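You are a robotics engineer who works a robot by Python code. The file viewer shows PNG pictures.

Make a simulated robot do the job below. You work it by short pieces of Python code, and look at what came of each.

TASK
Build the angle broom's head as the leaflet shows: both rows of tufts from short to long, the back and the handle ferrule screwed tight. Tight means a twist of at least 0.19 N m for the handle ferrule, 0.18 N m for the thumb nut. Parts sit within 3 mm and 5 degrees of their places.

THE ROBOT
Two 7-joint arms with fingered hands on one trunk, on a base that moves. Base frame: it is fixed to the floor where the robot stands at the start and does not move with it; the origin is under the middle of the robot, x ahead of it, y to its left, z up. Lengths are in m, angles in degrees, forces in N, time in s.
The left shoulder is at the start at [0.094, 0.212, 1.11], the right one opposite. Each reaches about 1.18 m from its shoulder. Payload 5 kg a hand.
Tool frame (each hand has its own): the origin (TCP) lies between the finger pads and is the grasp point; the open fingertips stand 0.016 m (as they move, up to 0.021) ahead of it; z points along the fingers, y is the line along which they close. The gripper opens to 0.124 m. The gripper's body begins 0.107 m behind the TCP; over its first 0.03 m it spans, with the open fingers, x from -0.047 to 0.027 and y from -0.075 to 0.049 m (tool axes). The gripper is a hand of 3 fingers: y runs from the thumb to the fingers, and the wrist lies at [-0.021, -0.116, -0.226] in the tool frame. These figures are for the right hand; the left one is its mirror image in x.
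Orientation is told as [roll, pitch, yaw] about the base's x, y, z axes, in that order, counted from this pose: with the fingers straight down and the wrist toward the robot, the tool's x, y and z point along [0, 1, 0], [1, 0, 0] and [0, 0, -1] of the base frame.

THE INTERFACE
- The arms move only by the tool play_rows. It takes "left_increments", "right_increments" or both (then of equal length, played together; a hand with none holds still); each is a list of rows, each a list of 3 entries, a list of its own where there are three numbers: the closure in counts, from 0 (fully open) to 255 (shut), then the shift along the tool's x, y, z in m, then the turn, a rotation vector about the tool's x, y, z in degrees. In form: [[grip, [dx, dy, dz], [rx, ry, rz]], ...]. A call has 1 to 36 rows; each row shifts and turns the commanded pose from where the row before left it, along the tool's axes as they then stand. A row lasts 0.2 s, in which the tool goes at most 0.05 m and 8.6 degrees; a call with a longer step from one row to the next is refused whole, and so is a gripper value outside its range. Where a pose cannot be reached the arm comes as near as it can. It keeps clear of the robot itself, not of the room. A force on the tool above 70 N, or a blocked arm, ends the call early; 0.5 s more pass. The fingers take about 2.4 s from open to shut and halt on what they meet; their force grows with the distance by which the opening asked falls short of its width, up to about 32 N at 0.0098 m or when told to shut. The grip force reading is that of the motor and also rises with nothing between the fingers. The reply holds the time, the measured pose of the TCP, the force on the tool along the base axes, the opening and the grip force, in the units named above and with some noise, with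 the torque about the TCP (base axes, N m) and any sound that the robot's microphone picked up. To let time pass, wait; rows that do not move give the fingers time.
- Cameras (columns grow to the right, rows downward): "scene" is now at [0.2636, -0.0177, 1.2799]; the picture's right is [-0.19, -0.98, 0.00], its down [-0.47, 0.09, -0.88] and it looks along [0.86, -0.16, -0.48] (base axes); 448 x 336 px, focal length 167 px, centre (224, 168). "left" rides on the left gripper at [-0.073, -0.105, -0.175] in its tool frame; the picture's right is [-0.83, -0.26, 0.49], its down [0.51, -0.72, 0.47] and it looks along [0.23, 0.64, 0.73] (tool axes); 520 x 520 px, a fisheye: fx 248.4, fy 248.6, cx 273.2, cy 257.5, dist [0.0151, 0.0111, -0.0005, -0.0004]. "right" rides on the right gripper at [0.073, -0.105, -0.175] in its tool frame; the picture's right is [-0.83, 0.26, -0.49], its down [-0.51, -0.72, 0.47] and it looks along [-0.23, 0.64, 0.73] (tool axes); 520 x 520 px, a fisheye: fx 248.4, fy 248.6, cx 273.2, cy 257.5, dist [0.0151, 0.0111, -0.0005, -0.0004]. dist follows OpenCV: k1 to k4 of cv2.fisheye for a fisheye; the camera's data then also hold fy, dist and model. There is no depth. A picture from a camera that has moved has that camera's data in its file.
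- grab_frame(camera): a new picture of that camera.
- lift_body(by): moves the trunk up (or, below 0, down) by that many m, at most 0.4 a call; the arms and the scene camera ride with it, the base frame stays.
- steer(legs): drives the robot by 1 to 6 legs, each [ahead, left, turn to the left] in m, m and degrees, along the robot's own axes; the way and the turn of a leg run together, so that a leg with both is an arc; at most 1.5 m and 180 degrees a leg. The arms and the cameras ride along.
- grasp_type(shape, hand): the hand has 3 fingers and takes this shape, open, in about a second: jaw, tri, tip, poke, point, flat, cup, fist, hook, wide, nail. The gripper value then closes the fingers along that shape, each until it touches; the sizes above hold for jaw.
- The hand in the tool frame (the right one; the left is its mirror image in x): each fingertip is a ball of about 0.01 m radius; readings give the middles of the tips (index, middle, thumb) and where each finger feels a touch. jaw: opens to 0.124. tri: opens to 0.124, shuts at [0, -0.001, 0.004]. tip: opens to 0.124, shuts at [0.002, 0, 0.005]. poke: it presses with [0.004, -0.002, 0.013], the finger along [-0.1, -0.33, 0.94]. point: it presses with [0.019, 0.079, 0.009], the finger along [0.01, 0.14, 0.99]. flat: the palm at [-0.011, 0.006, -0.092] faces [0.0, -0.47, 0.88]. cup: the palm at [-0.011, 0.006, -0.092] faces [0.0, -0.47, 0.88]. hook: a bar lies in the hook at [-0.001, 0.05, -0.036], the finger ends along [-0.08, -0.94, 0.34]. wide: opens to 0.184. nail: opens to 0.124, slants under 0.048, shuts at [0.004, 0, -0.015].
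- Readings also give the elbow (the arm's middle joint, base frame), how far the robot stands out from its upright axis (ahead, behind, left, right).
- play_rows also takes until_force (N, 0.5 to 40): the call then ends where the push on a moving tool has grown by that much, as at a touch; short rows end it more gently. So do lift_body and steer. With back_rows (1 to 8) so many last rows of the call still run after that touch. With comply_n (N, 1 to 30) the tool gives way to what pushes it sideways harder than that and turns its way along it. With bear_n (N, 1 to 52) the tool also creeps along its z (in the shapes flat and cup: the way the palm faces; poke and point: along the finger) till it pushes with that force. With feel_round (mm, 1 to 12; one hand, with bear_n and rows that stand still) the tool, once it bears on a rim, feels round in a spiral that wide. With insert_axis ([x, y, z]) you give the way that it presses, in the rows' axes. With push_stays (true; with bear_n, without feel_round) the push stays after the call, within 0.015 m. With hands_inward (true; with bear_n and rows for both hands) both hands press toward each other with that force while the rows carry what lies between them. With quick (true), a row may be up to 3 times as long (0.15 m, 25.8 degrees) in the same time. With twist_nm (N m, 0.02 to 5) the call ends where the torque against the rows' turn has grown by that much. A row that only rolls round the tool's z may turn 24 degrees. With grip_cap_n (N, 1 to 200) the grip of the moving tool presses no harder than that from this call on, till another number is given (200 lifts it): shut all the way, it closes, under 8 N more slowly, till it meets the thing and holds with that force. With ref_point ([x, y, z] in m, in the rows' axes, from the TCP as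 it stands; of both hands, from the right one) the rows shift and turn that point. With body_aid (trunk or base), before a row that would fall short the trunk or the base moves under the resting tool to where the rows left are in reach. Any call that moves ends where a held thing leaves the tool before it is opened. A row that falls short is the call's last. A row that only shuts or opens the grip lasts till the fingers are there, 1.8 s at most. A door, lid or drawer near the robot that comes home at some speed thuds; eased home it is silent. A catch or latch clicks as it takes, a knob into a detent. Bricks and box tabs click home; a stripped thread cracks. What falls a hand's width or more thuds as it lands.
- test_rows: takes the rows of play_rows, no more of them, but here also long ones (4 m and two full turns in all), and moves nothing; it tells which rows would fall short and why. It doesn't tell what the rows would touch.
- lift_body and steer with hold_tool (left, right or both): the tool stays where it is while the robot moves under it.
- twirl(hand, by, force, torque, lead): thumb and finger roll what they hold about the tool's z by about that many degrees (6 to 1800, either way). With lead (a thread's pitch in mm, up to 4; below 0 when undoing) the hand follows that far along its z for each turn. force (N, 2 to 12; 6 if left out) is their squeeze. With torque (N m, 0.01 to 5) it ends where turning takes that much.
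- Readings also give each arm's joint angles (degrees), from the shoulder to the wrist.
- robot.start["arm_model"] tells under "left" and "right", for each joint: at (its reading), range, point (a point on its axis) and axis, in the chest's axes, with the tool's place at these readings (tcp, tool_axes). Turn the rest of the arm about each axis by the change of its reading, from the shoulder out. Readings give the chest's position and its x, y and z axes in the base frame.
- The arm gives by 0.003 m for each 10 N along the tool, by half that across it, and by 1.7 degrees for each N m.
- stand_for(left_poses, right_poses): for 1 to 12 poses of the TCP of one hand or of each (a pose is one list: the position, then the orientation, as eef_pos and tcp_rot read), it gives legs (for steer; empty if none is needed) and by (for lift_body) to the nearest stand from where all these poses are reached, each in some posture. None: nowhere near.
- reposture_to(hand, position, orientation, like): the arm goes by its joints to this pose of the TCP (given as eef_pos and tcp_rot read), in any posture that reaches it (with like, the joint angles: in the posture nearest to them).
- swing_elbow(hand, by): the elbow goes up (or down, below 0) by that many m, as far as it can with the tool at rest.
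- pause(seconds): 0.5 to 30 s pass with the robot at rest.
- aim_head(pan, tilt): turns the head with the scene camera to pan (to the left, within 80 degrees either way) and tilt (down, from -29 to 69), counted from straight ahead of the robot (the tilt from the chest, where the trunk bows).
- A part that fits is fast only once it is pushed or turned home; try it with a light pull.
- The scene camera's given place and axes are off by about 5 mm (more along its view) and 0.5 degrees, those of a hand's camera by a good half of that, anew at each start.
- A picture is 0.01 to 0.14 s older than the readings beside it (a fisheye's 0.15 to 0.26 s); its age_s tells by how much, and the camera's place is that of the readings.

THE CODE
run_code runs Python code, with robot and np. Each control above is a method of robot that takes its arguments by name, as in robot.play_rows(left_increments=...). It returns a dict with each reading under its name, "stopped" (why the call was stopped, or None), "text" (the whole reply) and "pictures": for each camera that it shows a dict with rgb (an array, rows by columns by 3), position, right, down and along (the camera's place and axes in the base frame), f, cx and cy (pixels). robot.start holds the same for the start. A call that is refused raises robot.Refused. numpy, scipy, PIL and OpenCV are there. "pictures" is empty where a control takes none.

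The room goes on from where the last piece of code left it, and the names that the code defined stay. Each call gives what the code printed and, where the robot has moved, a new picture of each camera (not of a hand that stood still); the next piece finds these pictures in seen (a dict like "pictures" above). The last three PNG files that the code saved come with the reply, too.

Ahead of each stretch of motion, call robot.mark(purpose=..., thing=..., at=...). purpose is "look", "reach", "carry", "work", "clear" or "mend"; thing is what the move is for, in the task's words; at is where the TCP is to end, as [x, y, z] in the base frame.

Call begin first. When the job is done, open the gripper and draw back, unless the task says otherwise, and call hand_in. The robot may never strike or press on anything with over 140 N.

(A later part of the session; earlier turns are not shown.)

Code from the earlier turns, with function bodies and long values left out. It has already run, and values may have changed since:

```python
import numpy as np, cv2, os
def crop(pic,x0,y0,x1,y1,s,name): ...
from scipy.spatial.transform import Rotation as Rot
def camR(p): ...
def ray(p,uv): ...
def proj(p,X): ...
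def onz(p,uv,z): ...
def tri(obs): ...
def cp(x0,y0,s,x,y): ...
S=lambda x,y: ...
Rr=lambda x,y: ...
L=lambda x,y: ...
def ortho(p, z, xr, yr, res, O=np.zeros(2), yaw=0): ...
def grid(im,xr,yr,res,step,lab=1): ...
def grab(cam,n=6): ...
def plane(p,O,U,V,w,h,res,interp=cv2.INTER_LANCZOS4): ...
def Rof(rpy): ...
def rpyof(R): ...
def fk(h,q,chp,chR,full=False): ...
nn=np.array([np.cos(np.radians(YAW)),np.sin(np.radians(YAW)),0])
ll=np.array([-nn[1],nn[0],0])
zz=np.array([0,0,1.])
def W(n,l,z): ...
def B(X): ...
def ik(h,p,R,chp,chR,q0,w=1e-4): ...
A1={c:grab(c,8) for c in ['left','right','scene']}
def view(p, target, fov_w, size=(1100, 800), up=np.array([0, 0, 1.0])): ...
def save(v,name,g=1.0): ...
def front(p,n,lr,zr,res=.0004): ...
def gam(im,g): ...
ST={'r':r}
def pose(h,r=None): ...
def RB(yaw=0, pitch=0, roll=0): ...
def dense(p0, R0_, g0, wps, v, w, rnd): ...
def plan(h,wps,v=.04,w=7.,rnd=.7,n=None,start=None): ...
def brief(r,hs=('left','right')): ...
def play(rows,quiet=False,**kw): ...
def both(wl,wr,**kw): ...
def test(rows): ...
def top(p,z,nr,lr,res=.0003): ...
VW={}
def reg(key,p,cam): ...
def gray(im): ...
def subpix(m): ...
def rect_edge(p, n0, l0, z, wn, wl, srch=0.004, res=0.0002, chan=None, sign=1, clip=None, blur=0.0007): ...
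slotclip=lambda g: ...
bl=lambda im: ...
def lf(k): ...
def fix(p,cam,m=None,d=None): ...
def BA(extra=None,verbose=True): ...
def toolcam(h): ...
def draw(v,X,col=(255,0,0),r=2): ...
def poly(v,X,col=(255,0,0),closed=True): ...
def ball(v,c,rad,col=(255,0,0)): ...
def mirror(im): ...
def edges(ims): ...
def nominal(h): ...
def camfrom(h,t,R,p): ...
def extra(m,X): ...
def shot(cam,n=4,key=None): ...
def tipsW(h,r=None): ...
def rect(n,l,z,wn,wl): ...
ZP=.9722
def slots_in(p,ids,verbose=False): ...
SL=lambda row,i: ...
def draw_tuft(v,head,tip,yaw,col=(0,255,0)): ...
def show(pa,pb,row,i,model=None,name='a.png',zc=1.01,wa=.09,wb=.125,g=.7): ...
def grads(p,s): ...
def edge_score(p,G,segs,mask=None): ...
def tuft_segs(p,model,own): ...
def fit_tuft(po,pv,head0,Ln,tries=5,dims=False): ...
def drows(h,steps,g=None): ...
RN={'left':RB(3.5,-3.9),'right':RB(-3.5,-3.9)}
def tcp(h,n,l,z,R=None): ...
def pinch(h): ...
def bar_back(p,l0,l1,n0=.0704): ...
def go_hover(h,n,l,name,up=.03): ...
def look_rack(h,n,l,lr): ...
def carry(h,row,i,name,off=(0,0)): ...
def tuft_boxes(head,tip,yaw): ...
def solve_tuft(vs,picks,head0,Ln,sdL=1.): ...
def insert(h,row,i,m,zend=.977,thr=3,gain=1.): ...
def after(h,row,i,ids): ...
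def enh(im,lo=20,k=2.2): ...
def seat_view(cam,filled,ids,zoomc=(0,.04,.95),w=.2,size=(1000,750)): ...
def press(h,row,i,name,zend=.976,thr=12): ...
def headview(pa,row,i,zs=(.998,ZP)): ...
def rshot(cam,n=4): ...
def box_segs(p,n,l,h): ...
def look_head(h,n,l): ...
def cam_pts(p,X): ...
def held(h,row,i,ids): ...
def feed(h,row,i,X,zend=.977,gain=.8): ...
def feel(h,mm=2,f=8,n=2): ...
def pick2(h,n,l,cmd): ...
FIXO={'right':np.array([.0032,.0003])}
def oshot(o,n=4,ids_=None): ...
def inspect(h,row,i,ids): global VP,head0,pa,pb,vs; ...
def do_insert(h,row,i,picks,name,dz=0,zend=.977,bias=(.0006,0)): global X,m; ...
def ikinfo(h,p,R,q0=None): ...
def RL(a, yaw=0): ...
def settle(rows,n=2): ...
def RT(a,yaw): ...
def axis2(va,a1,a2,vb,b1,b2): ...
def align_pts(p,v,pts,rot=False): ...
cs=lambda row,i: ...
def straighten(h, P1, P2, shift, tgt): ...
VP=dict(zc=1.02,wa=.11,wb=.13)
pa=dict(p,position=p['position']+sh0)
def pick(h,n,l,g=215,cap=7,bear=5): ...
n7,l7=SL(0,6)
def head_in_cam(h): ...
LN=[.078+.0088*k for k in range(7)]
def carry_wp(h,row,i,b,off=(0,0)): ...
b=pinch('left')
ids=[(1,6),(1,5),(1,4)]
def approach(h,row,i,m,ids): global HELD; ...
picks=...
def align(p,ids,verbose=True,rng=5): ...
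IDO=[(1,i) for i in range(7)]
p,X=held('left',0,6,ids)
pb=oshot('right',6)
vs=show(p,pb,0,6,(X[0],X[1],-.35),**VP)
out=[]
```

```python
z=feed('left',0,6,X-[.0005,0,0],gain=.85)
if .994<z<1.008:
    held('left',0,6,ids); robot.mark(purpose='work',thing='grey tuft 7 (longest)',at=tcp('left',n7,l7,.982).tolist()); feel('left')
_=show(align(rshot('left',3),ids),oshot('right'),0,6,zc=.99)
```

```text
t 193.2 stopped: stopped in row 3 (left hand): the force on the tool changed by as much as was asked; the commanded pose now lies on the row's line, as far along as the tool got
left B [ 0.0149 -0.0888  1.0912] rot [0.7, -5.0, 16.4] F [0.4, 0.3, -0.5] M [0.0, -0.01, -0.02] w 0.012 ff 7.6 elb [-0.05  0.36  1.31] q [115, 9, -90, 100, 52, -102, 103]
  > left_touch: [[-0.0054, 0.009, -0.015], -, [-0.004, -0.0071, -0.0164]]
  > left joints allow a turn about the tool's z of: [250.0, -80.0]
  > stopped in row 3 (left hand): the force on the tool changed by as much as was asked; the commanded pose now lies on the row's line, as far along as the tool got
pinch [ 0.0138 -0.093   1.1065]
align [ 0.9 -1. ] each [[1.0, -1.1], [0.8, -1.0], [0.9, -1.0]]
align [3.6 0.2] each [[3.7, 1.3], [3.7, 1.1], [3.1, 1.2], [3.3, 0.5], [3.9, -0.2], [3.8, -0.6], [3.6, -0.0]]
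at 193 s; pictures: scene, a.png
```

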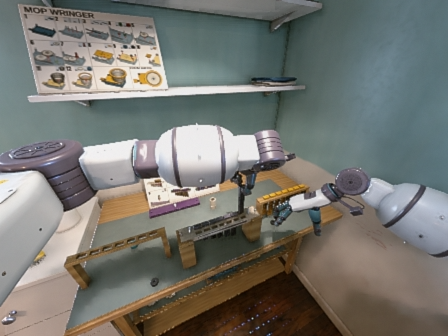

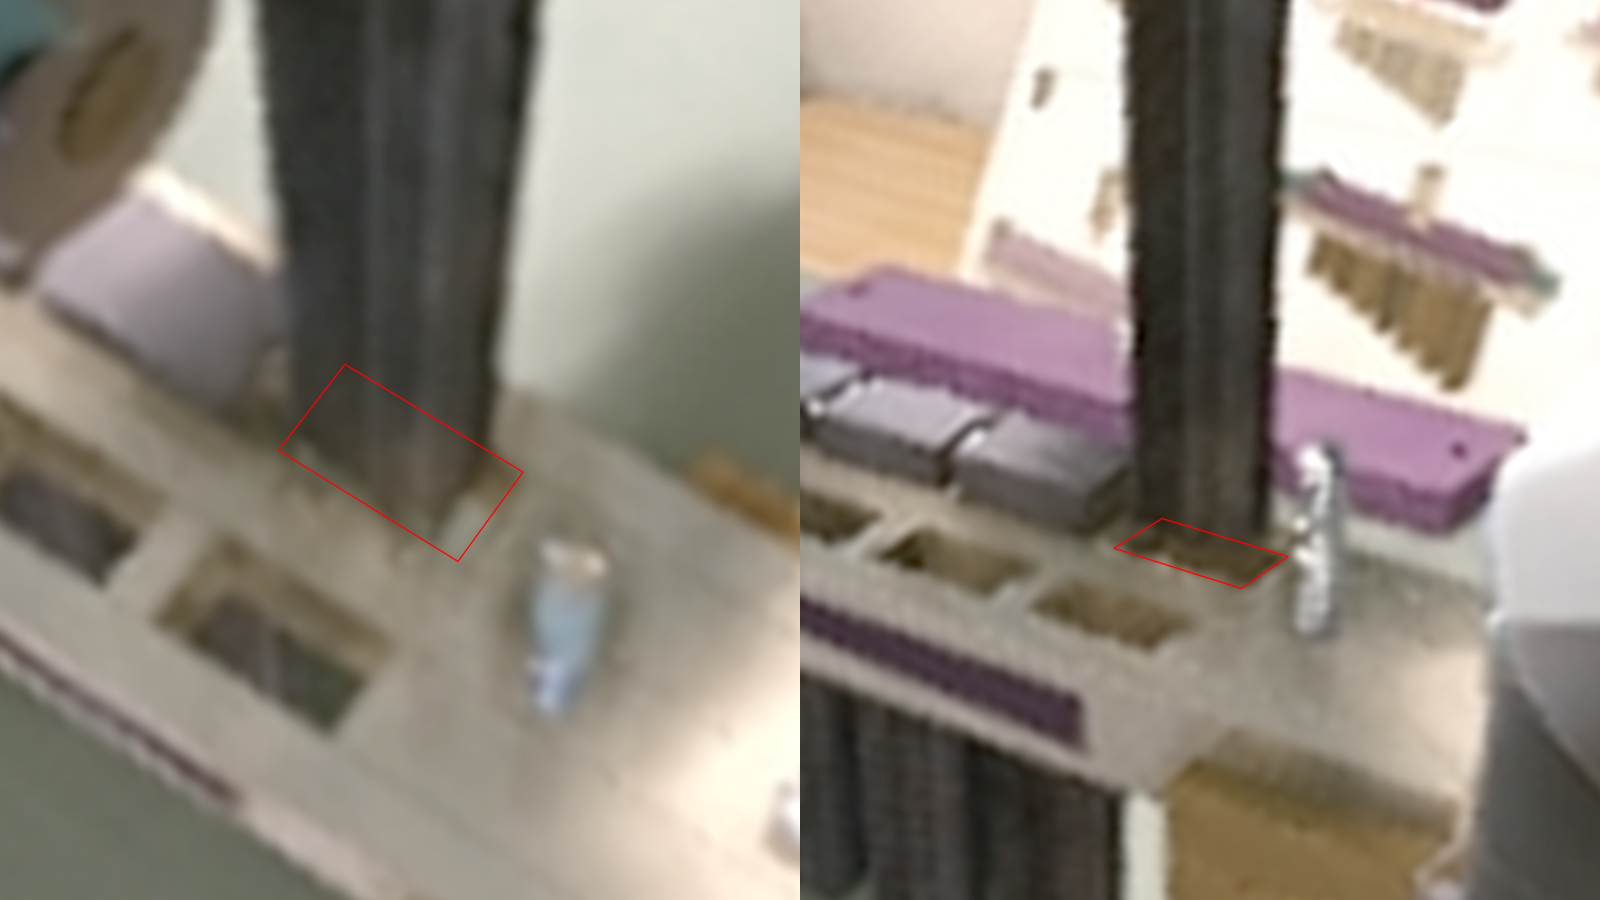

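```python
p=rshot('left',12); pa=align(p,ids); pb=oshot('right',12); head0=pinch('left')+[0,0,-.002]+B(pa['position'])-B(p['position'])
vs=[view(pa,W(*SL(0,6),.985),.055,(800,900)),view(pb,W(*SL(0,6),.99),.07,(800,900))]
out=[]
for v in vs:
    v=dict(v); v['rgb']=enh(v['rgb'],25,1.7).copy()
    draw(v,cs(0,6),r=3); draw(v,cs(1,6),r=3); draw(v,rect(*SL(0,6),ZP+.0015,.0105,.0215),(0,255,0),3)
    out.append(v['rgb'])
save(np.hstack(out),'a.png')
```

```text
align [ 0.9 -1. ] each [[0.9, -1.1], [0.8, -1.0], [0.9, -1.0]]
align [3.6 0.2] each [[3.7, 1.3], [3.7, 1.1], [3.1, 1.2], [3.3, 0.5], [3.9, -0.2], [3.8, -0.6], [3.6, -0.0]]
at 193 s; pictures: a.png
```

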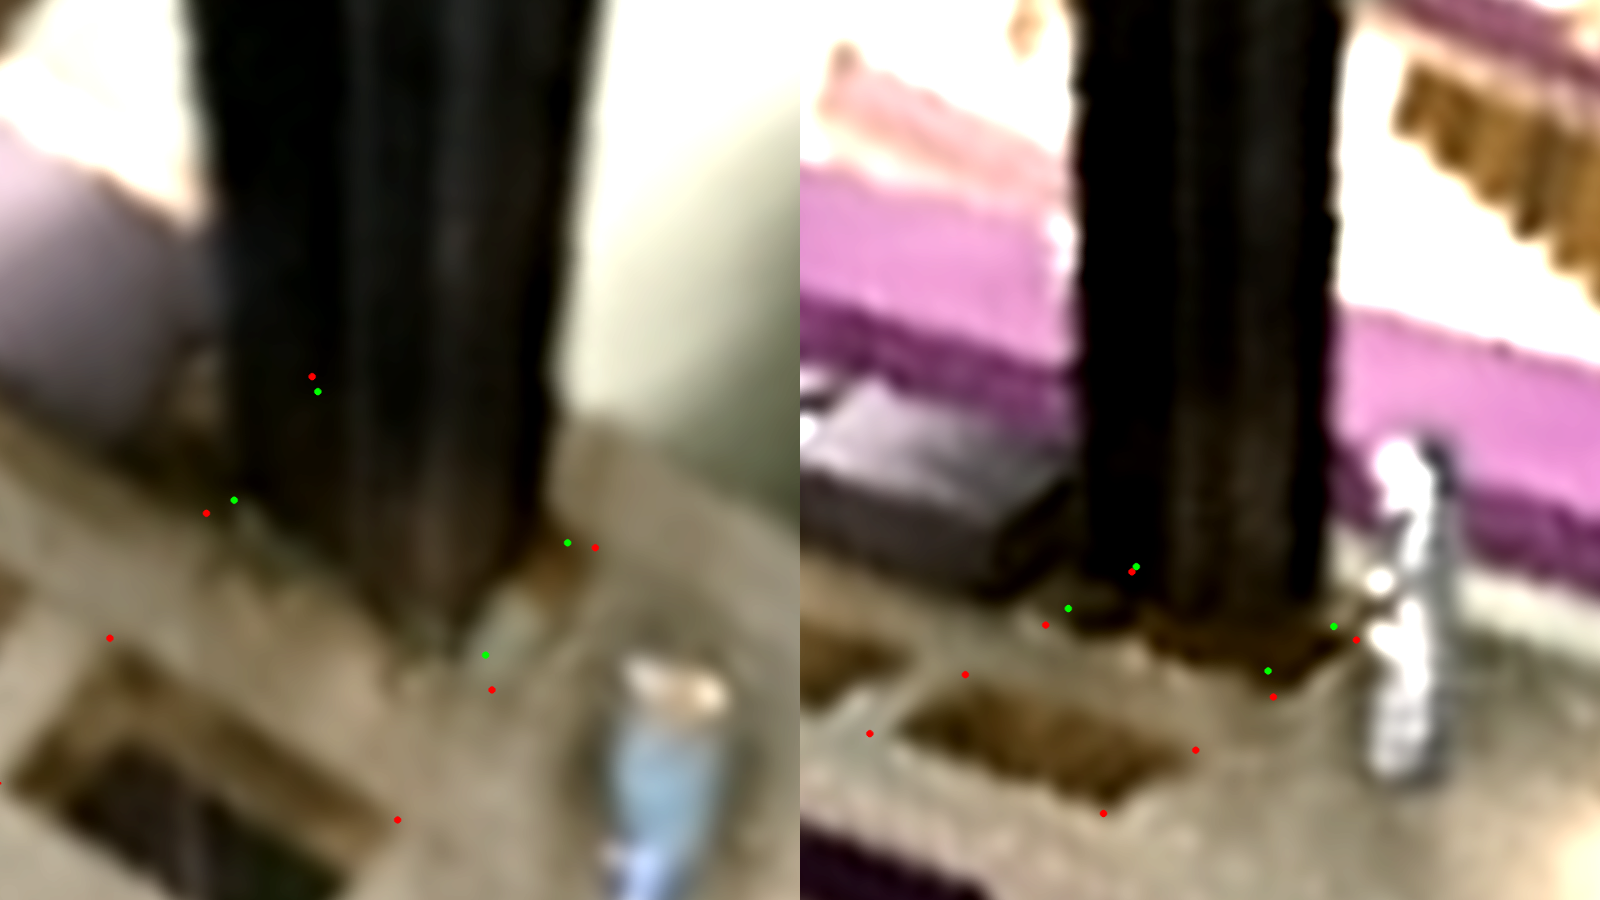

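```python
D=pinch('left')[2]-.012-1.005; n=int(np.ceil(D/.005))
steps=[(.0022,-.0003,0),(0,0,-.002),(0,0,-.0025),(0,0,-.0035),(0,0,-.004)]+[(0,0,-D/n)]*n+[(0,0,-.0025)]*4+[(0,0,-.004)]*4
r=play({'left':drows('left',steps)},until_force=3); z=pinch('left')[2]; print(pinch('left'))
if .994<z<1.008:
    held('left',0,6,ids); robot.mark(purpose='work',thing='grey tuft 7 (longest)',at=tcp('left',n7,l7,.982).tolist()); feel('left')
_=show(align(rshot('left',3),ids),oshot('right'),0,6,zc=.99)
```

```text
t 199.3 stopped: stopped in row 28 (left hand): the force on the tool changed by as much as was asked; the commanded pose now lies on the row's line, as far along as the tool got
left B [ 0.0193 -0.0886  0.9807] rot [0.6, -5.0, 16.4] F [-1.5, -0.3, 0.5] M [0.01, -0.01, -0.02] w 0.01 ff 7.7 elb [-0.05  0.36  1.25] q [108, 9, -96, 99, 44, -97, 106]
  > left_touch: [[-0.006, 0.0092, -0.016], -, [-0.0039, -0.0095, -0.0141]]
  > left joints allow a turn about the tool's z of: [250.0, -80.0]
  > stopped in row 28 (left hand): the force on the tool changed by as much as was asked; the commanded pose now lies on the row's line, as far along as the tool got
[ 0.0183 -0.0929  0.996 ]
align [ 2.  -0.5] each [[2.3, -0.5], [-1.6, -1.3], [-5.0, 5.0]]
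head,tip minus slot [[3.1, -0.3, 22.4], [2.7, -0.7, -108.8]]
t 204.3 stopped: stopped in row 2 (left hand): it sank and bears again, or is held from two sides; the commanded pose is now the measured one
left B [ 0.0171 -0.0882  0.9668] rot [0.5, -4.8, 16.0] F [-1.2, 0.8, 1.8] M [0.01, -0.02, -0.03] w 0.0101 ff 14.0 elb [-0.06  0.36  1.24] q [106, 9, -96, 98, 43, -96, 106]
  > left_touch: [[-0.0037, 0.0078, -0.013], -, [-0.004, -0.0088, -0.0148]]
  > left joints allow a turn about the tool's z of: [250.0, -80.0]
  > the left tool went since the first touch: [-0.0016, 0.0007, -0.0132]
  > stopped in row 2 (left hand): it sank and bears again, or is held from two sides; the commanded pose is now the measured one
pinch [ 0.016  -0.0924  0.9821]
align [-3.9  0.2] each [[1.4, -5.0], [4.5, -2.4], [-2.6, 4.2]]
align [5. 0.] each [[5.0, 1.8], [5.0, 1.2], [4.2, 1.5], [4.5, 1.0], [4.4, 0.0], [-0.8, -1.3], [5.0, -1.6]]
at 204 s; pictures: scene, left, a.png
```

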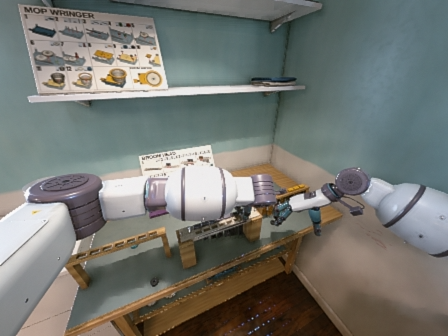

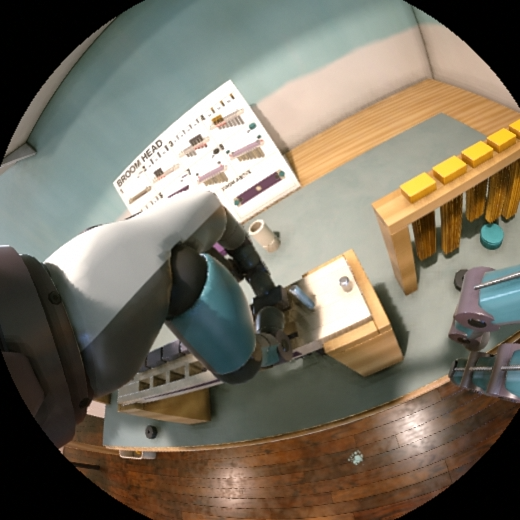

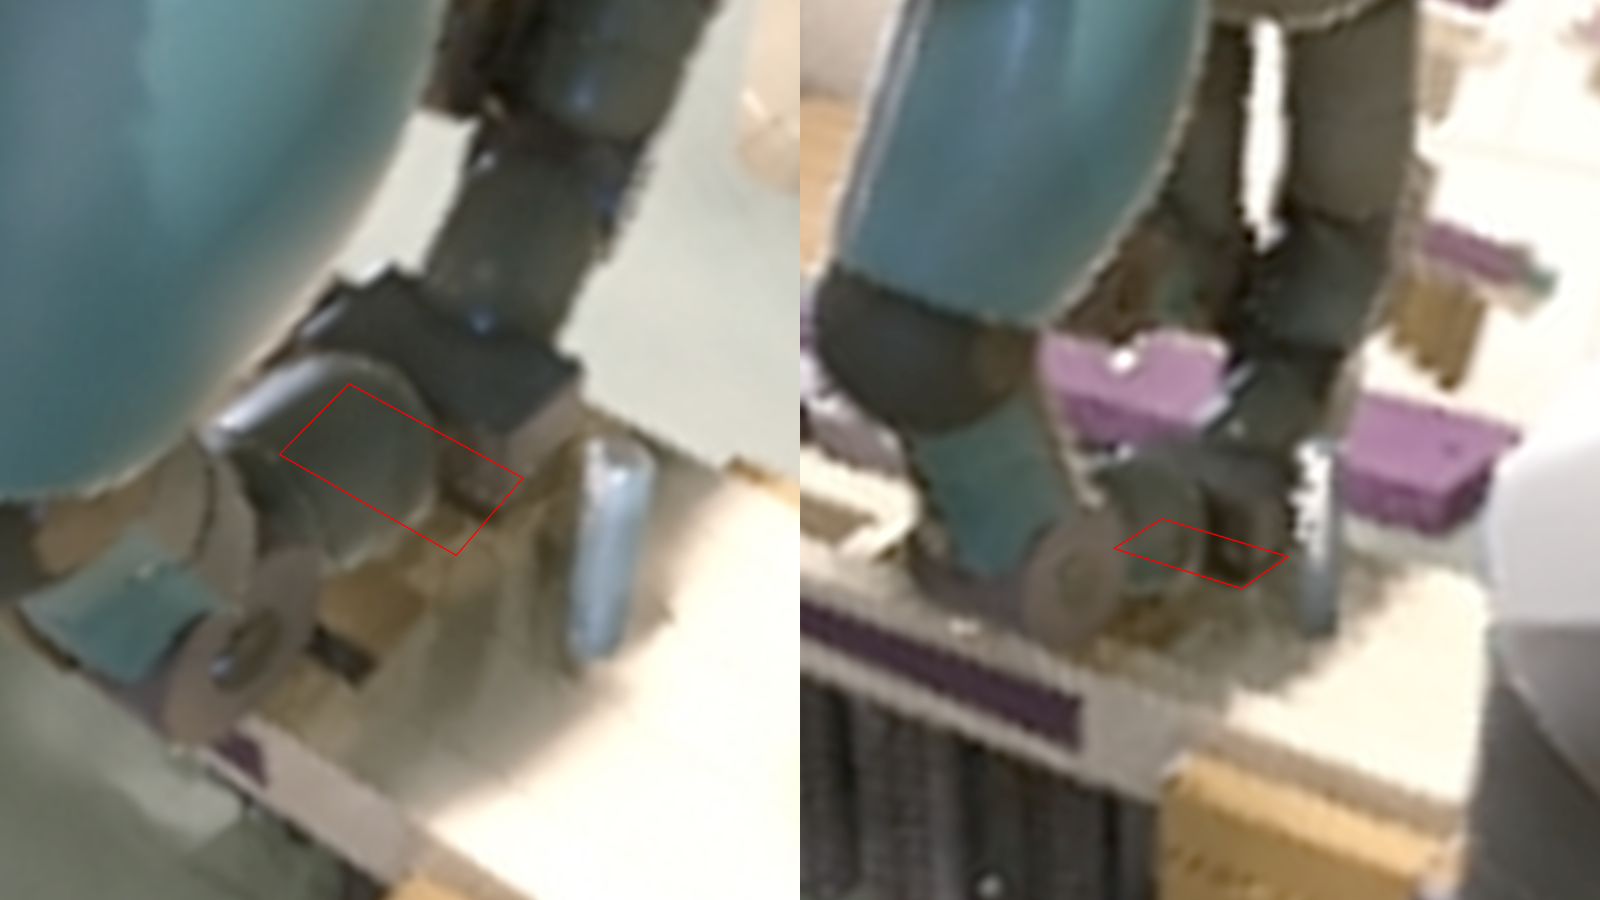

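```python
h='left'; b=pinch(h); Rw=RB(-42)
wp=[(tcp(h,b[0],b[1],1.025),RN[h],212,.016),(tcp(h,b[0]+.005,b[1]+.02,1.045),RN[h],212,.03),(tcp(h,.09,.27,1.045,Rw),Rw,212,.042),(tcp(h,.10,.30,1.012,Rw),Rw,212,.02)]
rows={h:settle(plan(h,wp,rnd=.6),1)}
t_=robot.test_rows(left_increments=rows[h])['text']; print(t_)
if t_.startswith('every'):
    robot.mark(purpose='clear',thing='grey tuft 7 (longest)',at=tcp(h,.10,.30,1.012,Rw).tolist())
    play({h:[[212,[0,0,0],[0,0,0]]]},quiet=True); r=play({h:settle(plan(h,wp,rnd=.6),1)})
    v=seat_view('right',[(0,i) for i in range(7)],IDO,(0,-.01,.93),.26,(1000,800))
    pl=oshot('left',8); v2=view(pl,W(0,0,.975),.16,(700,800))
    for k in range(7): draw(v2,cs(1,k),r=2)
    save(np.hstack([v['rgb'],v2['rgb']]),'a.png')
    pr=oshot('right',8); nr=(.02,.09); lr=(-.51,-.19)
    save(np.vstack([grid(top(q,.9792,nr,lr,.00025),nr,lr,.00025,.02) for q in (pl,fix(A1['right'],'right'))]),'b.png')
```

```text
every row is in reach
left fingertips at the last pose, as now bent (base frame): [[0.864, -0.009, 1.011], [0.858, 0.016, 1.067], [0.839, 0.009, 1.013]]
t 209.7 stopped: None
left B [0.1054 0.3051 0.9965] rot [-0.1, 0.2, -29.6] F [0.3, -0.1, 0.2] M [0.0, 0.02, -0.01] w 0.0214 ff 0.1 elb [-0.2   0.77  1.27] q [109, 63, -94, 114, 70, -50, 28]
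  > left joints allow a turn about the tool's z of: [190.0, -140.0]
align [ 3.5 -1.1] each [[3.5, -0.6], [3.5, -0.5], [3.2, -0.8], [3.2, -1.1], [3.6, -1.1], [3.6, -1.3], [3.7, -1.4]]
align [ 3.2 -1.1] each [[2.9, -0.9], [2.9, -1.0], [3.0, -1.4], [3.3, -1.5], [3.6, -2.2], [3.7, -1.1], [3.8, -1.0]]
align [ 3.5 -1.1] each [[3.5, -0.6], [3.5, -0.5], [3.2, -0.7], [3.2, -1.1], [3.6, -1.1], [3.6, -1.4], [3.7, -1.4]]
at 210 s; pictures: scene, left, a.png, b.png
```

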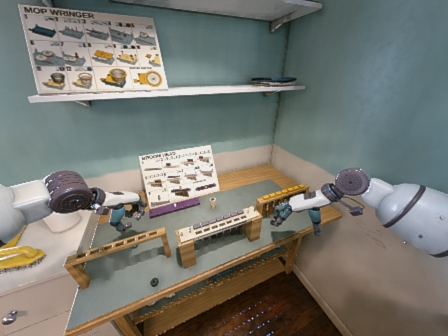

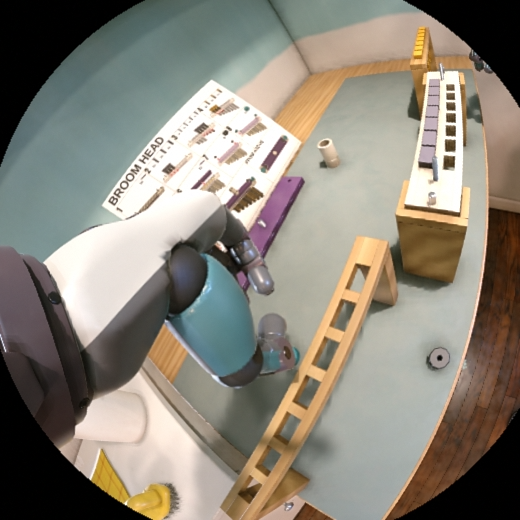

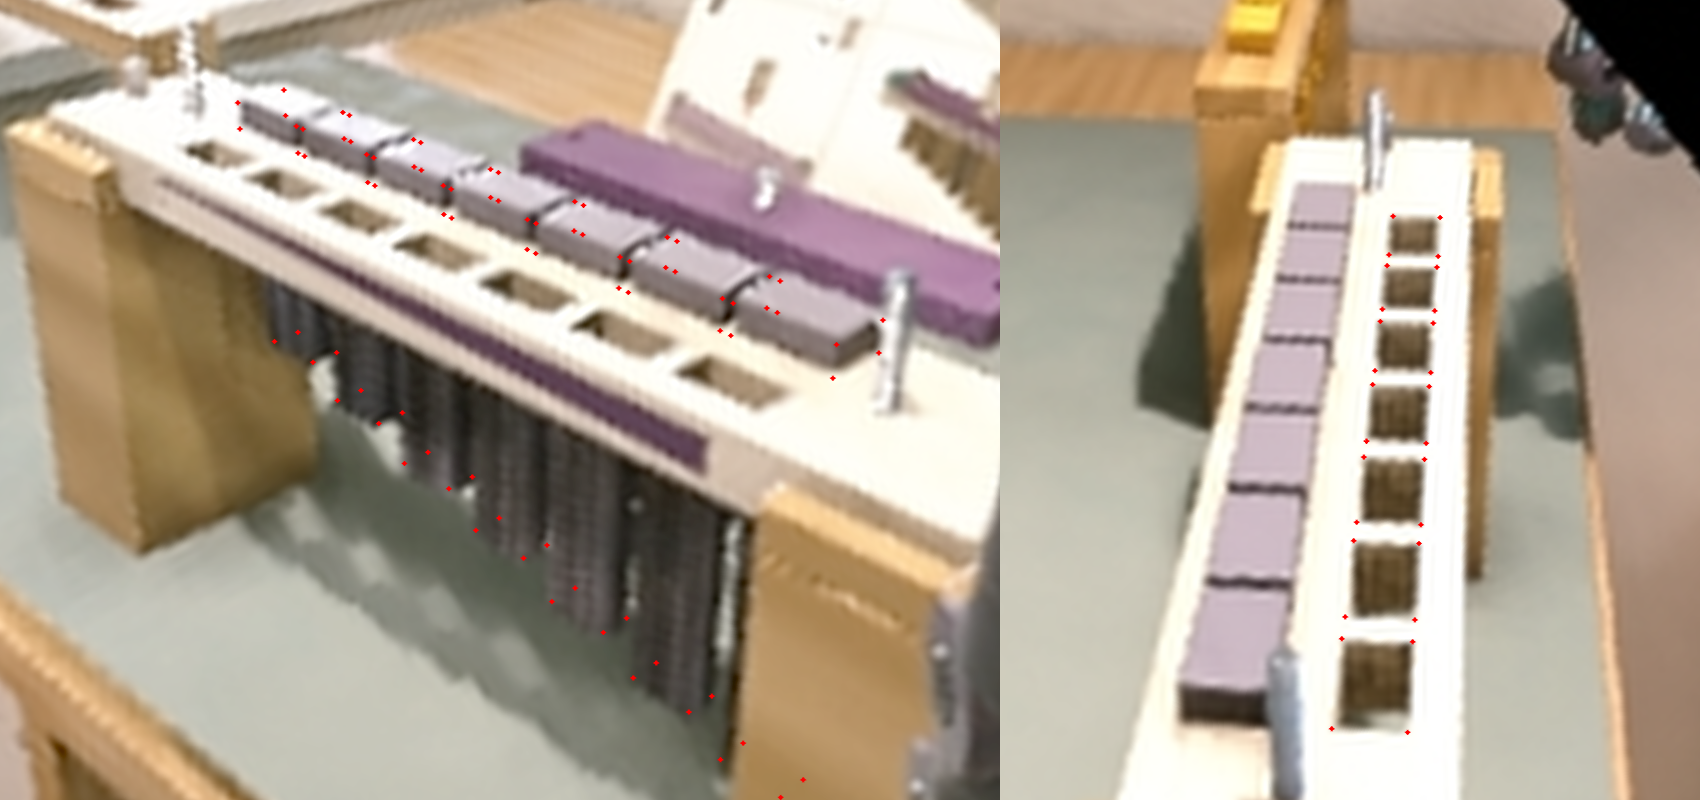

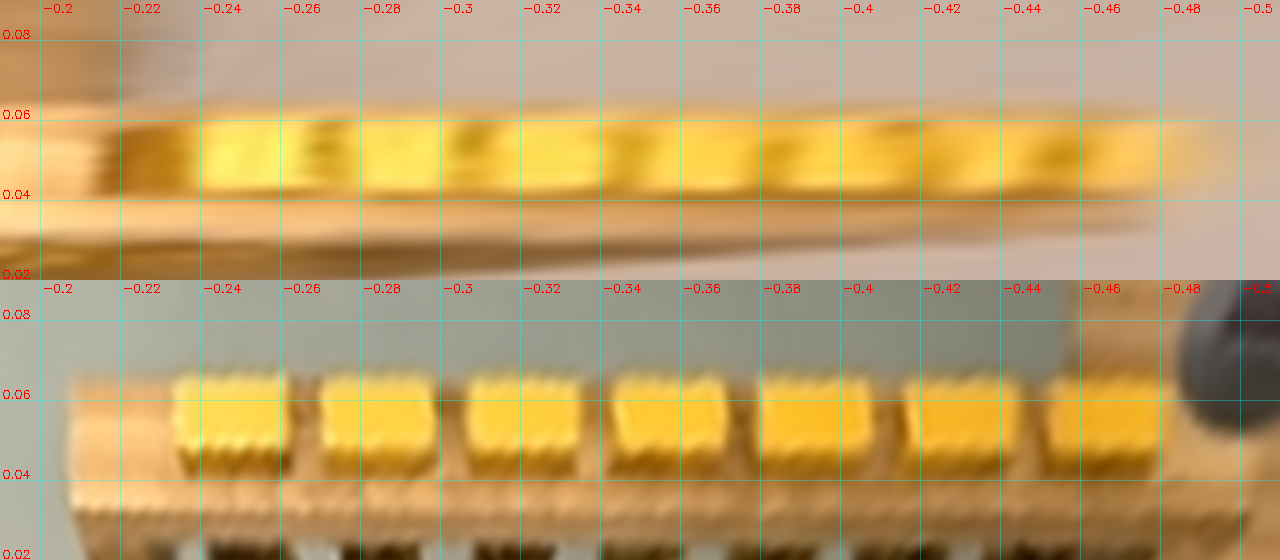

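```python
h='right'; YL=[-.2475-.0364*j for j in range(7)]; YO=[5,2,6,0,3,1,4]
robot.mark(purpose='reach',thing='yellow tuft 1 (shortest)',at=tcp(h,.054,YL[5],.981).tolist())
r=robot.grasp_type(shape='nail',hand=h); ST['r']=r
b=pinch(h); R=pose(h)[1]
wp=[(tcp(h,b[0]+.01,b[1]-.03,1.04,R),RB(35),60,.03),(tcp(h,.04,YL[5]+.015,1.05),RN[h],212,.035),(tcp(h,.054,YL[5],1.025),RN[h],212,.018),(tcp(h,.054,YL[5],1.0),RN[h],212,.011)]
rows={h:settle(plan(h,wp,rnd=.6))}
t_=robot.test_rows(right_increments=rows[h])['text']; print(len(rows[h]),t_); ikinfo(h,wp[-1][0],RN[h])
if t_.startswith('every'):
    r=play(rows); print(r['right_fingertips']); hn,hl,s=look_head(h,.054,YL[5])
    p=rshot(h,6); nr=(.02,.09); lr=(-.45,-.25); save(grid(top(p,.9792,nr,lr,.00016),nr,lr,.00016,.01),'b.png')
```

```text
19 every row is in reach
right fingertips at the last pose, as now bent (base frame): [[1.034, -0.716, 0.986], [0.959, -0.742, 1.039], [0.893, -0.739, 0.977]]
[ 64.  58. -30.  88.  62. -63.   5.] 0.0 [-0.51 -0.42  1.11]
t 214.6 stopped: None
right B [ 0.0533 -0.4321  0.9838] rot [0.0, -3.6, 8.8] F [0.3, 1.0, 0.2] M [0.01, 0.01, -0.01] w 0.0208 ff 0.0 elb [-0.5  -0.41  1.09] q [60, 55, -23, 88, 59, -67, 3]
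  > right joints allow a turn about the tool's z of: [170.0, -160.0]
[[0.0048, 0.0212, -0.015], [-0.013, -0.0038, -0.0569], [0.003, -0.0226, -0.0168]]
head 0.0515 -0.4315 score -1 pinch [ 0.0526 -0.4281  0.9992]
at 215 s; pictures: scene, right, a.png, b.png
```

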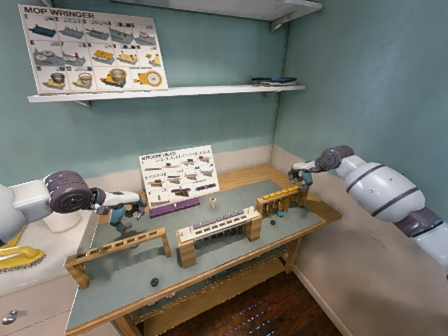

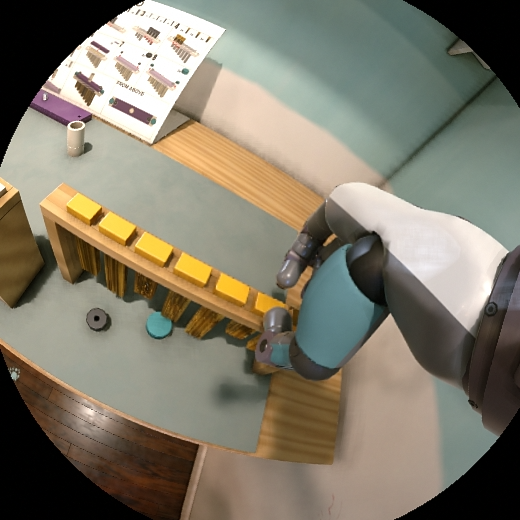

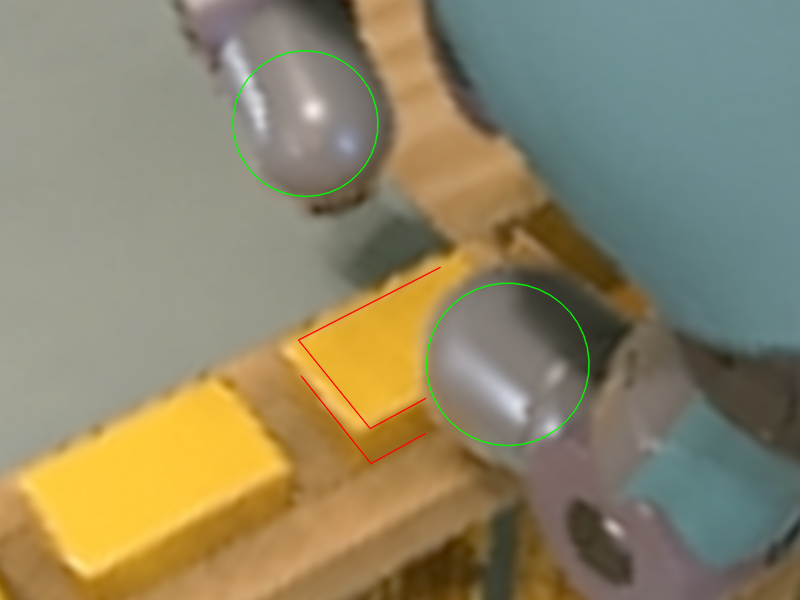

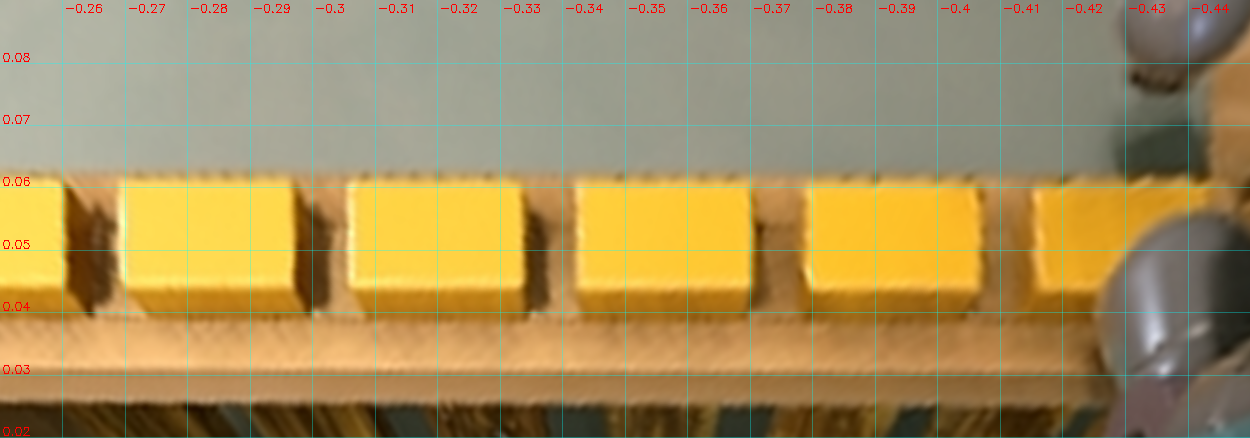

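```python
def look_yellow(l):
    p=rshot('right',5); res=.0001; nr=(.035,.075); lr=(l-.02,l+.025)
    im=top(p,.9795,nr,lr,res).astype(np.float32); c=cv2.GaussianBlur((im[...,0]+im[...,1])/2-im[...,2],(0,0),4)
    ci=lambda x:int((lr[1]-x)/res); ri=lambda x:int((nr[1]-x)/res)
    pr_=np.gradient(c[:,ci(l+.010):ci(l+.002)].mean(1)); far=nr[1]-(np.argmax(pr_[ri(.068):ri(.055)])+ri(.068))*res
    pl_=np.gradient(c[ri(far-.002):ri(far-.008)].mean(0)); left=lr[1]-(np.argmax(pl_[ci(l+.018):ci(l+.009)])+ci(l+.018))*res
    n_,l_=far-.0088,left-.0140; print('head',round(n_,4),round(l_,4),'pinch',pinch('right'))
    v=view(p,W(n_,l_,.985),.10,(700,520)); poly(v,rect(n_,l_,.9795,.017,.028)); save(v,'b.png',.9); return n_,l_
hn,hl=look_yellow(YL[5])
ok=pick('right',.052,-.4295,cap=8,bear=4)
save(head_in_cam('right'),'a.png')
```

```text
head 0.052 -0.4298 pinch [ 0.0526 -0.4281  0.9992]
t 216.8 stopped: stopped in row 8 (right hand): the force on the tool changed by as much as was asked; the commanded pose now lies on the row's line, as far along as the tool got
right B [ 0.0544 -0.4356  0.9666] rot [0.0, -3.6, 8.8] F [-0.4, -0.3, 1.8] M [-0.02, 0.0, 0.01] w 0.0185 ff 6.5 elb [-0.5  -0.41  1.08] q [60, 55, -23, 87, 59, -65, 2]
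  > right_touch: [[0.0052, 0.0077, -0.0153], -, [0.0028, -0.0166, -0.0093]]
  > right joints allow a turn about the tool's z of: [100.0, -160.0]
  > stopped in row 8 (right hand): the force on the tool changed by as much as was asked; the commanded pose now lies on the row's line, as far along as the tool got
pinch [ 0.0537 -0.4316  0.982 ]
t 217.8 stopped: None
right B [ 0.0539 -0.4355  0.9666] rot [0.1, -3.6, 8.8] F [-0.6, -0.7, 3.6] M [0.0, 0.05, -0.01] w 0.0136 ff 8.0 elb [-0.51 -0.41  1.08] q [59, 55, -23, 87, 59, -65, 2]
  > right_touch: [[0.0051, 0.0079, -0.0139], -, [0.0031, -0.0127, -0.0131]]
  > right joints allow a turn about the tool's z of: [100.0, -160.0]
pinch [ 0.0532 -0.4315  0.982 ] [[0.0055, 0.0157, -0.0153], [-0.0125, -0.003, -0.0702], [0.0033, -0.0166, -0.0171]]
at 218 s; pictures: scene, right, b.png, a.png
```

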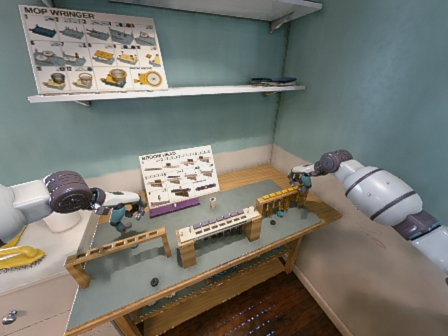

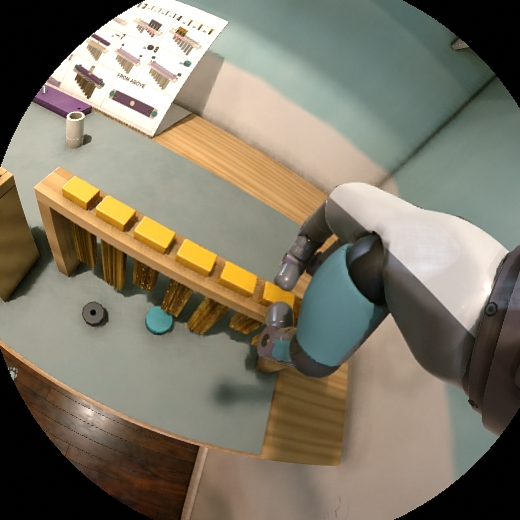

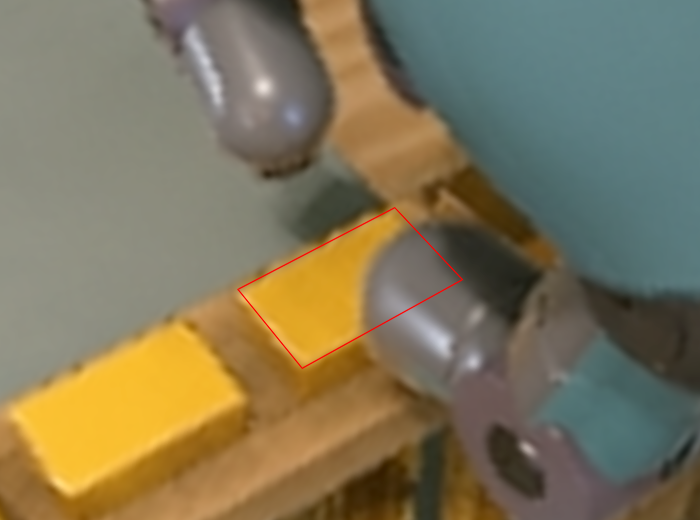

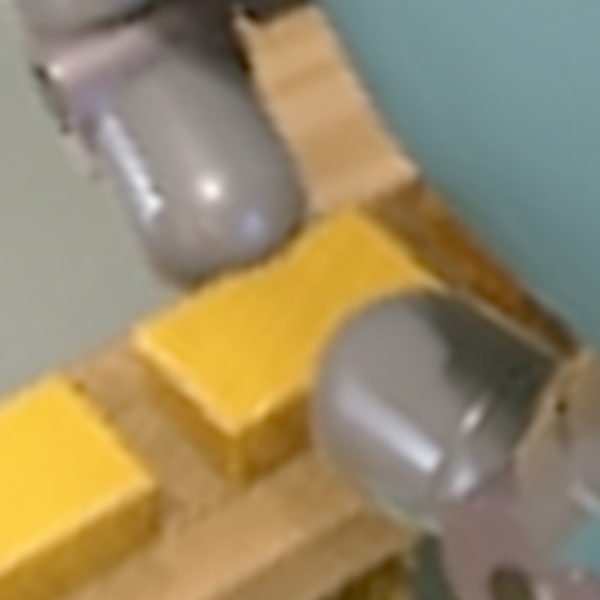

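```python
def carry(h,row,i,name):
    b=pinch(h); n,l=SL(row,i); zt=.985+.002+LN[i]; s=np.sign(l-b[1]); R=RN[h]
    robot.mark(purpose='carry',thing=name,at=tcp(h,n,l,.99).tolist())
    wp=[(tcp(h,b[0],b[1],b[2]+.01),R,255,.008),(tcp(h,b[0],b[1],zt+.006),R,255,.015),(tcp(h,b[0]-.003,b[1]+s*.025,zt+.034),R,255,.02),(tcp(h,n+.003,l-s*.015,zt+.034),R,255,.036),(tcp(h,n,l,zt+.022),R,255,.015),(tcp(h,n,l,zt),R,255,.011)]
    rows={h:settle(plan(h,wp,rnd=.7),1)}
    t_=robot.test_rows(**{h+'_increments':rows[h]})['text']
    if not t_.startswith('every'): print(t_); return None
    return play(rows)
def inspect(h,row,i,ids):
    global pa,pb,vs,head0,VP
    o='right' if h=='left' else 'left'
    p=rshot(h,5); pa=align(p,ids); pb=oshot(o,5)
    head0=pinch(h)+[0,0,-.002]+B(pa['position'])-B(p['position'])
    print('head0',head0,'slot',SL(row,i))
    VP=dict(zc=1.02+.0045*i,wa=.098+.003*i,wb=.125+.008*i)
    vs=show(pa,pb,row,i,None,g=.85,**VP)
r=carry('right',1,0,'yellow tuft 1 (shortest)')
ids=[(1,0),(1,1)]; IDO=[(1,i) for i in range(7)]
if r: inspect('right',1,0,ids)
```

```text
t 224.3 stopped: None
right B [-0.0112  0.0901  1.0469] rot [-0.3, -4.2, 9.3] F [-0.3, -0.4, -0.3] M [0.02, -0.02, 0.0] w 0.0127 ff 8.5 elb [-0.32 -0.25  1.02] q [71, 26, -48, 126, 28, -105, 52]
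  > right_touch: [[0.0053, 0.0077, -0.0143], -, [0.0043, -0.0093, -0.0162]]
  > right joints allow a turn about the tool's z of: [90.0, -240.0]
align [-0.7  4.2] each [[-2.5, 3.7], [-0.6, 4.4]]
align [ 2.4 -4. ] each [[1.8, -5.0], [1.6, -0.5], [2.5, -1.7], [1.2, 0.2], [-1.6, -1.0], [-5.0, -5.0], [-3.5, 4.4]]
head0 [-0.0114  0.09    1.0602] slot (-0.0105, 0.0932)
at 224 s; pictures: scene, right, a.png
```

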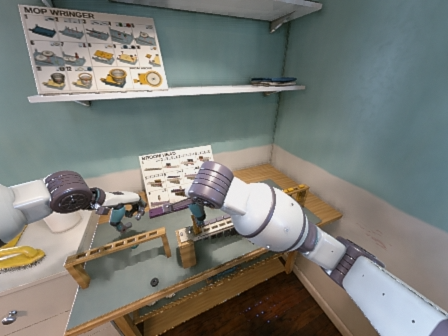

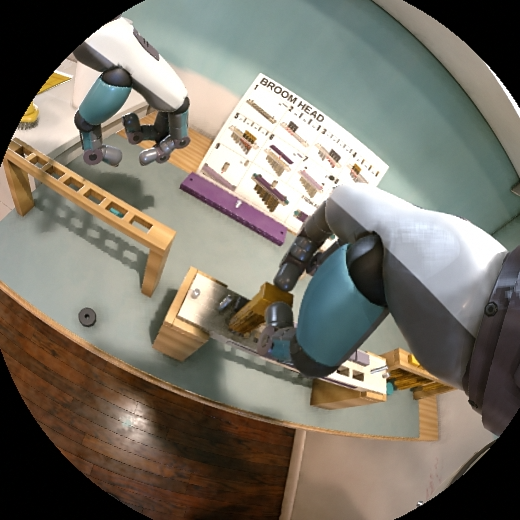

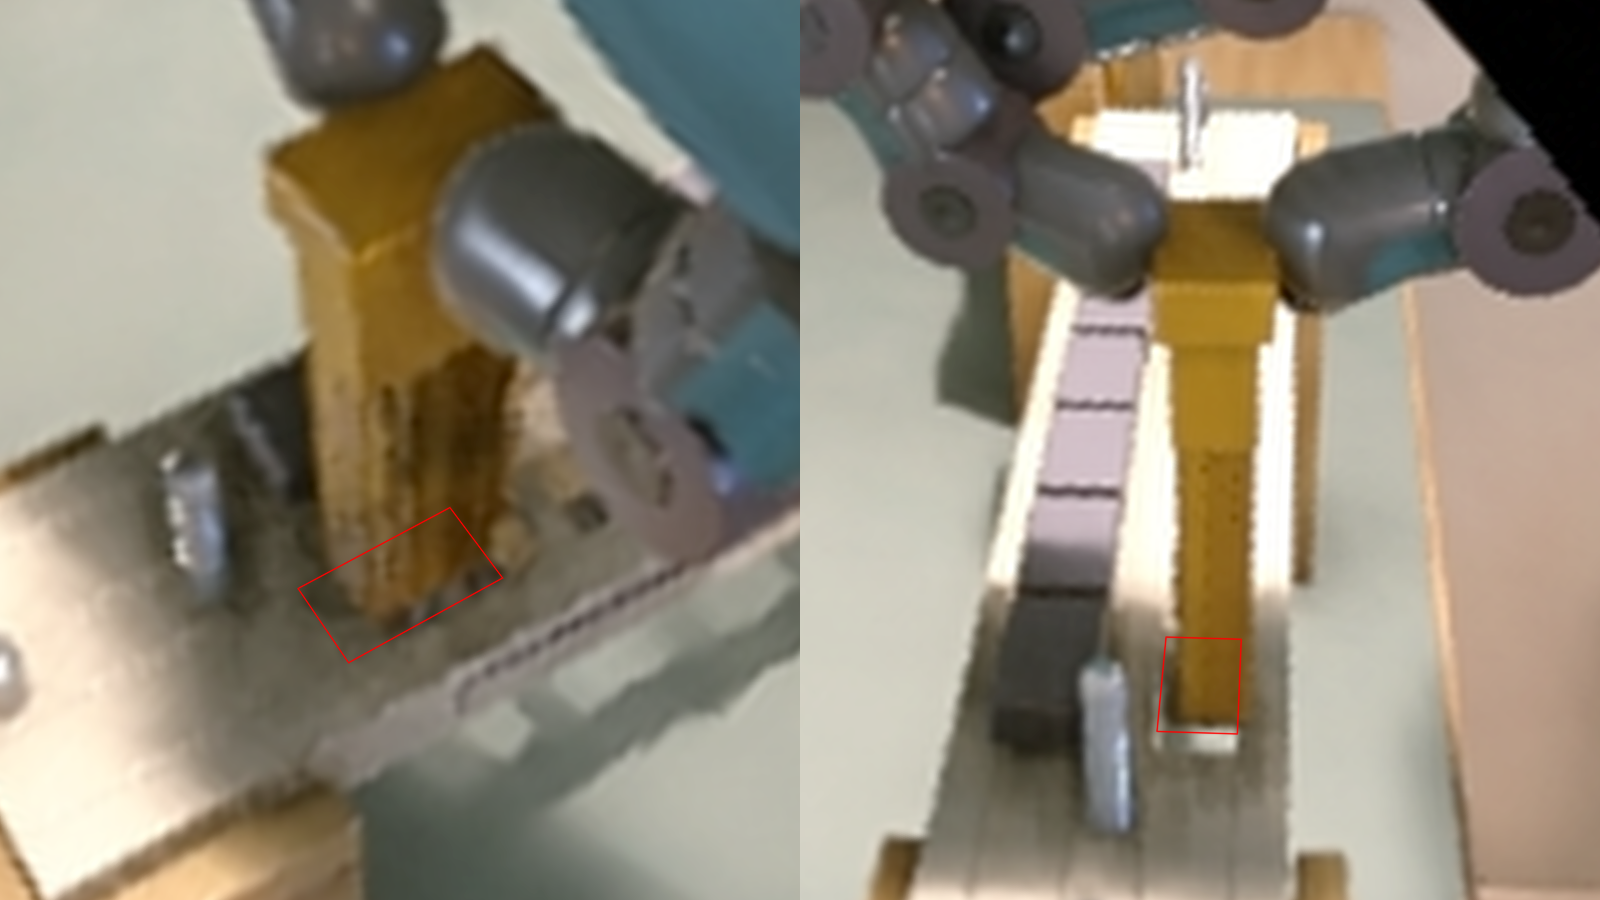

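```python
PL_REF=dict(pl)
def reg_static(p,ref,pts):
    # small rotation that maps the new picture on the reference one
    d=[]
    for X_ in pts:
        u=proj(ref,X_); x,y=int(round(u[0])),int(round(u[1])); a=11; s=4
        if min(x,y)<a+s or max(x,y)>519-a-s: continue
        f=lambda im:cv2.resize(np.log(gray(im)+10),None,fx=3,fy=3,interpolation=cv2.INTER_CUBIC)
        hp=lambda g:g-cv2.GaussianBlur(g,(0,0),6)
        T=hp(f(ref['rgb'][y-a:y+a+1,x-a:x+a+1])); I=hp(f(p['rgb'][y-a-s:y+a+s+1,x-a-s:x+a+s+1]))
        i,j,sc=subpix(cv2.matchTemplate(I,T,cv2.TM_CCOEFF_NORMED))
        if sc>.6: d.append((i/3-s,j/3-s))
    d=np.median(d,0); print('static shift px',d.round(2))
    q=dict(ref); q['rgb']=p['rgb']; q['cx']=ref['cx']+d[0]; q['cy']=ref['cy']+d[1]; return q
SPTS=[W(.003,.1545,.98),W(.036,.169,.97),W(-.034,.169,.97),W(.002,-.124,.99),W(.245,-.046,.88),W(.054,.207,.97)]
def oshot(o,n=5): return reg_static(grab(o,n),PL_REF,SPTS) if o=='left' else align(shot(o,n),IDO)
pb=oshot('left'); p=rshot('right',8)
nr=(-.045,.045); lr=(.03,.185)
save(np.vstack([grid(gam(top(q,ZP,nr,lr,.00014),.8),nr,lr,.00014,.01) for q in (p,align(fix(VW['l1'][0],'left'),[(r_,i) for r_ in (0,1) for i in range(4)]))]),'a.png')
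```

```text
static shift px [0.39 0.34]
align [-0.1 -2.1] each [[0.1, -1.8], [-0.0, -2.0], [-0.1, -2.3], [0.1, -2.5], [-0.3, -1.7], [-0.2, -1.9], [-0.1, -2.1], [-0.1, -2.4]]
at 224 s; pictures: a.png
```

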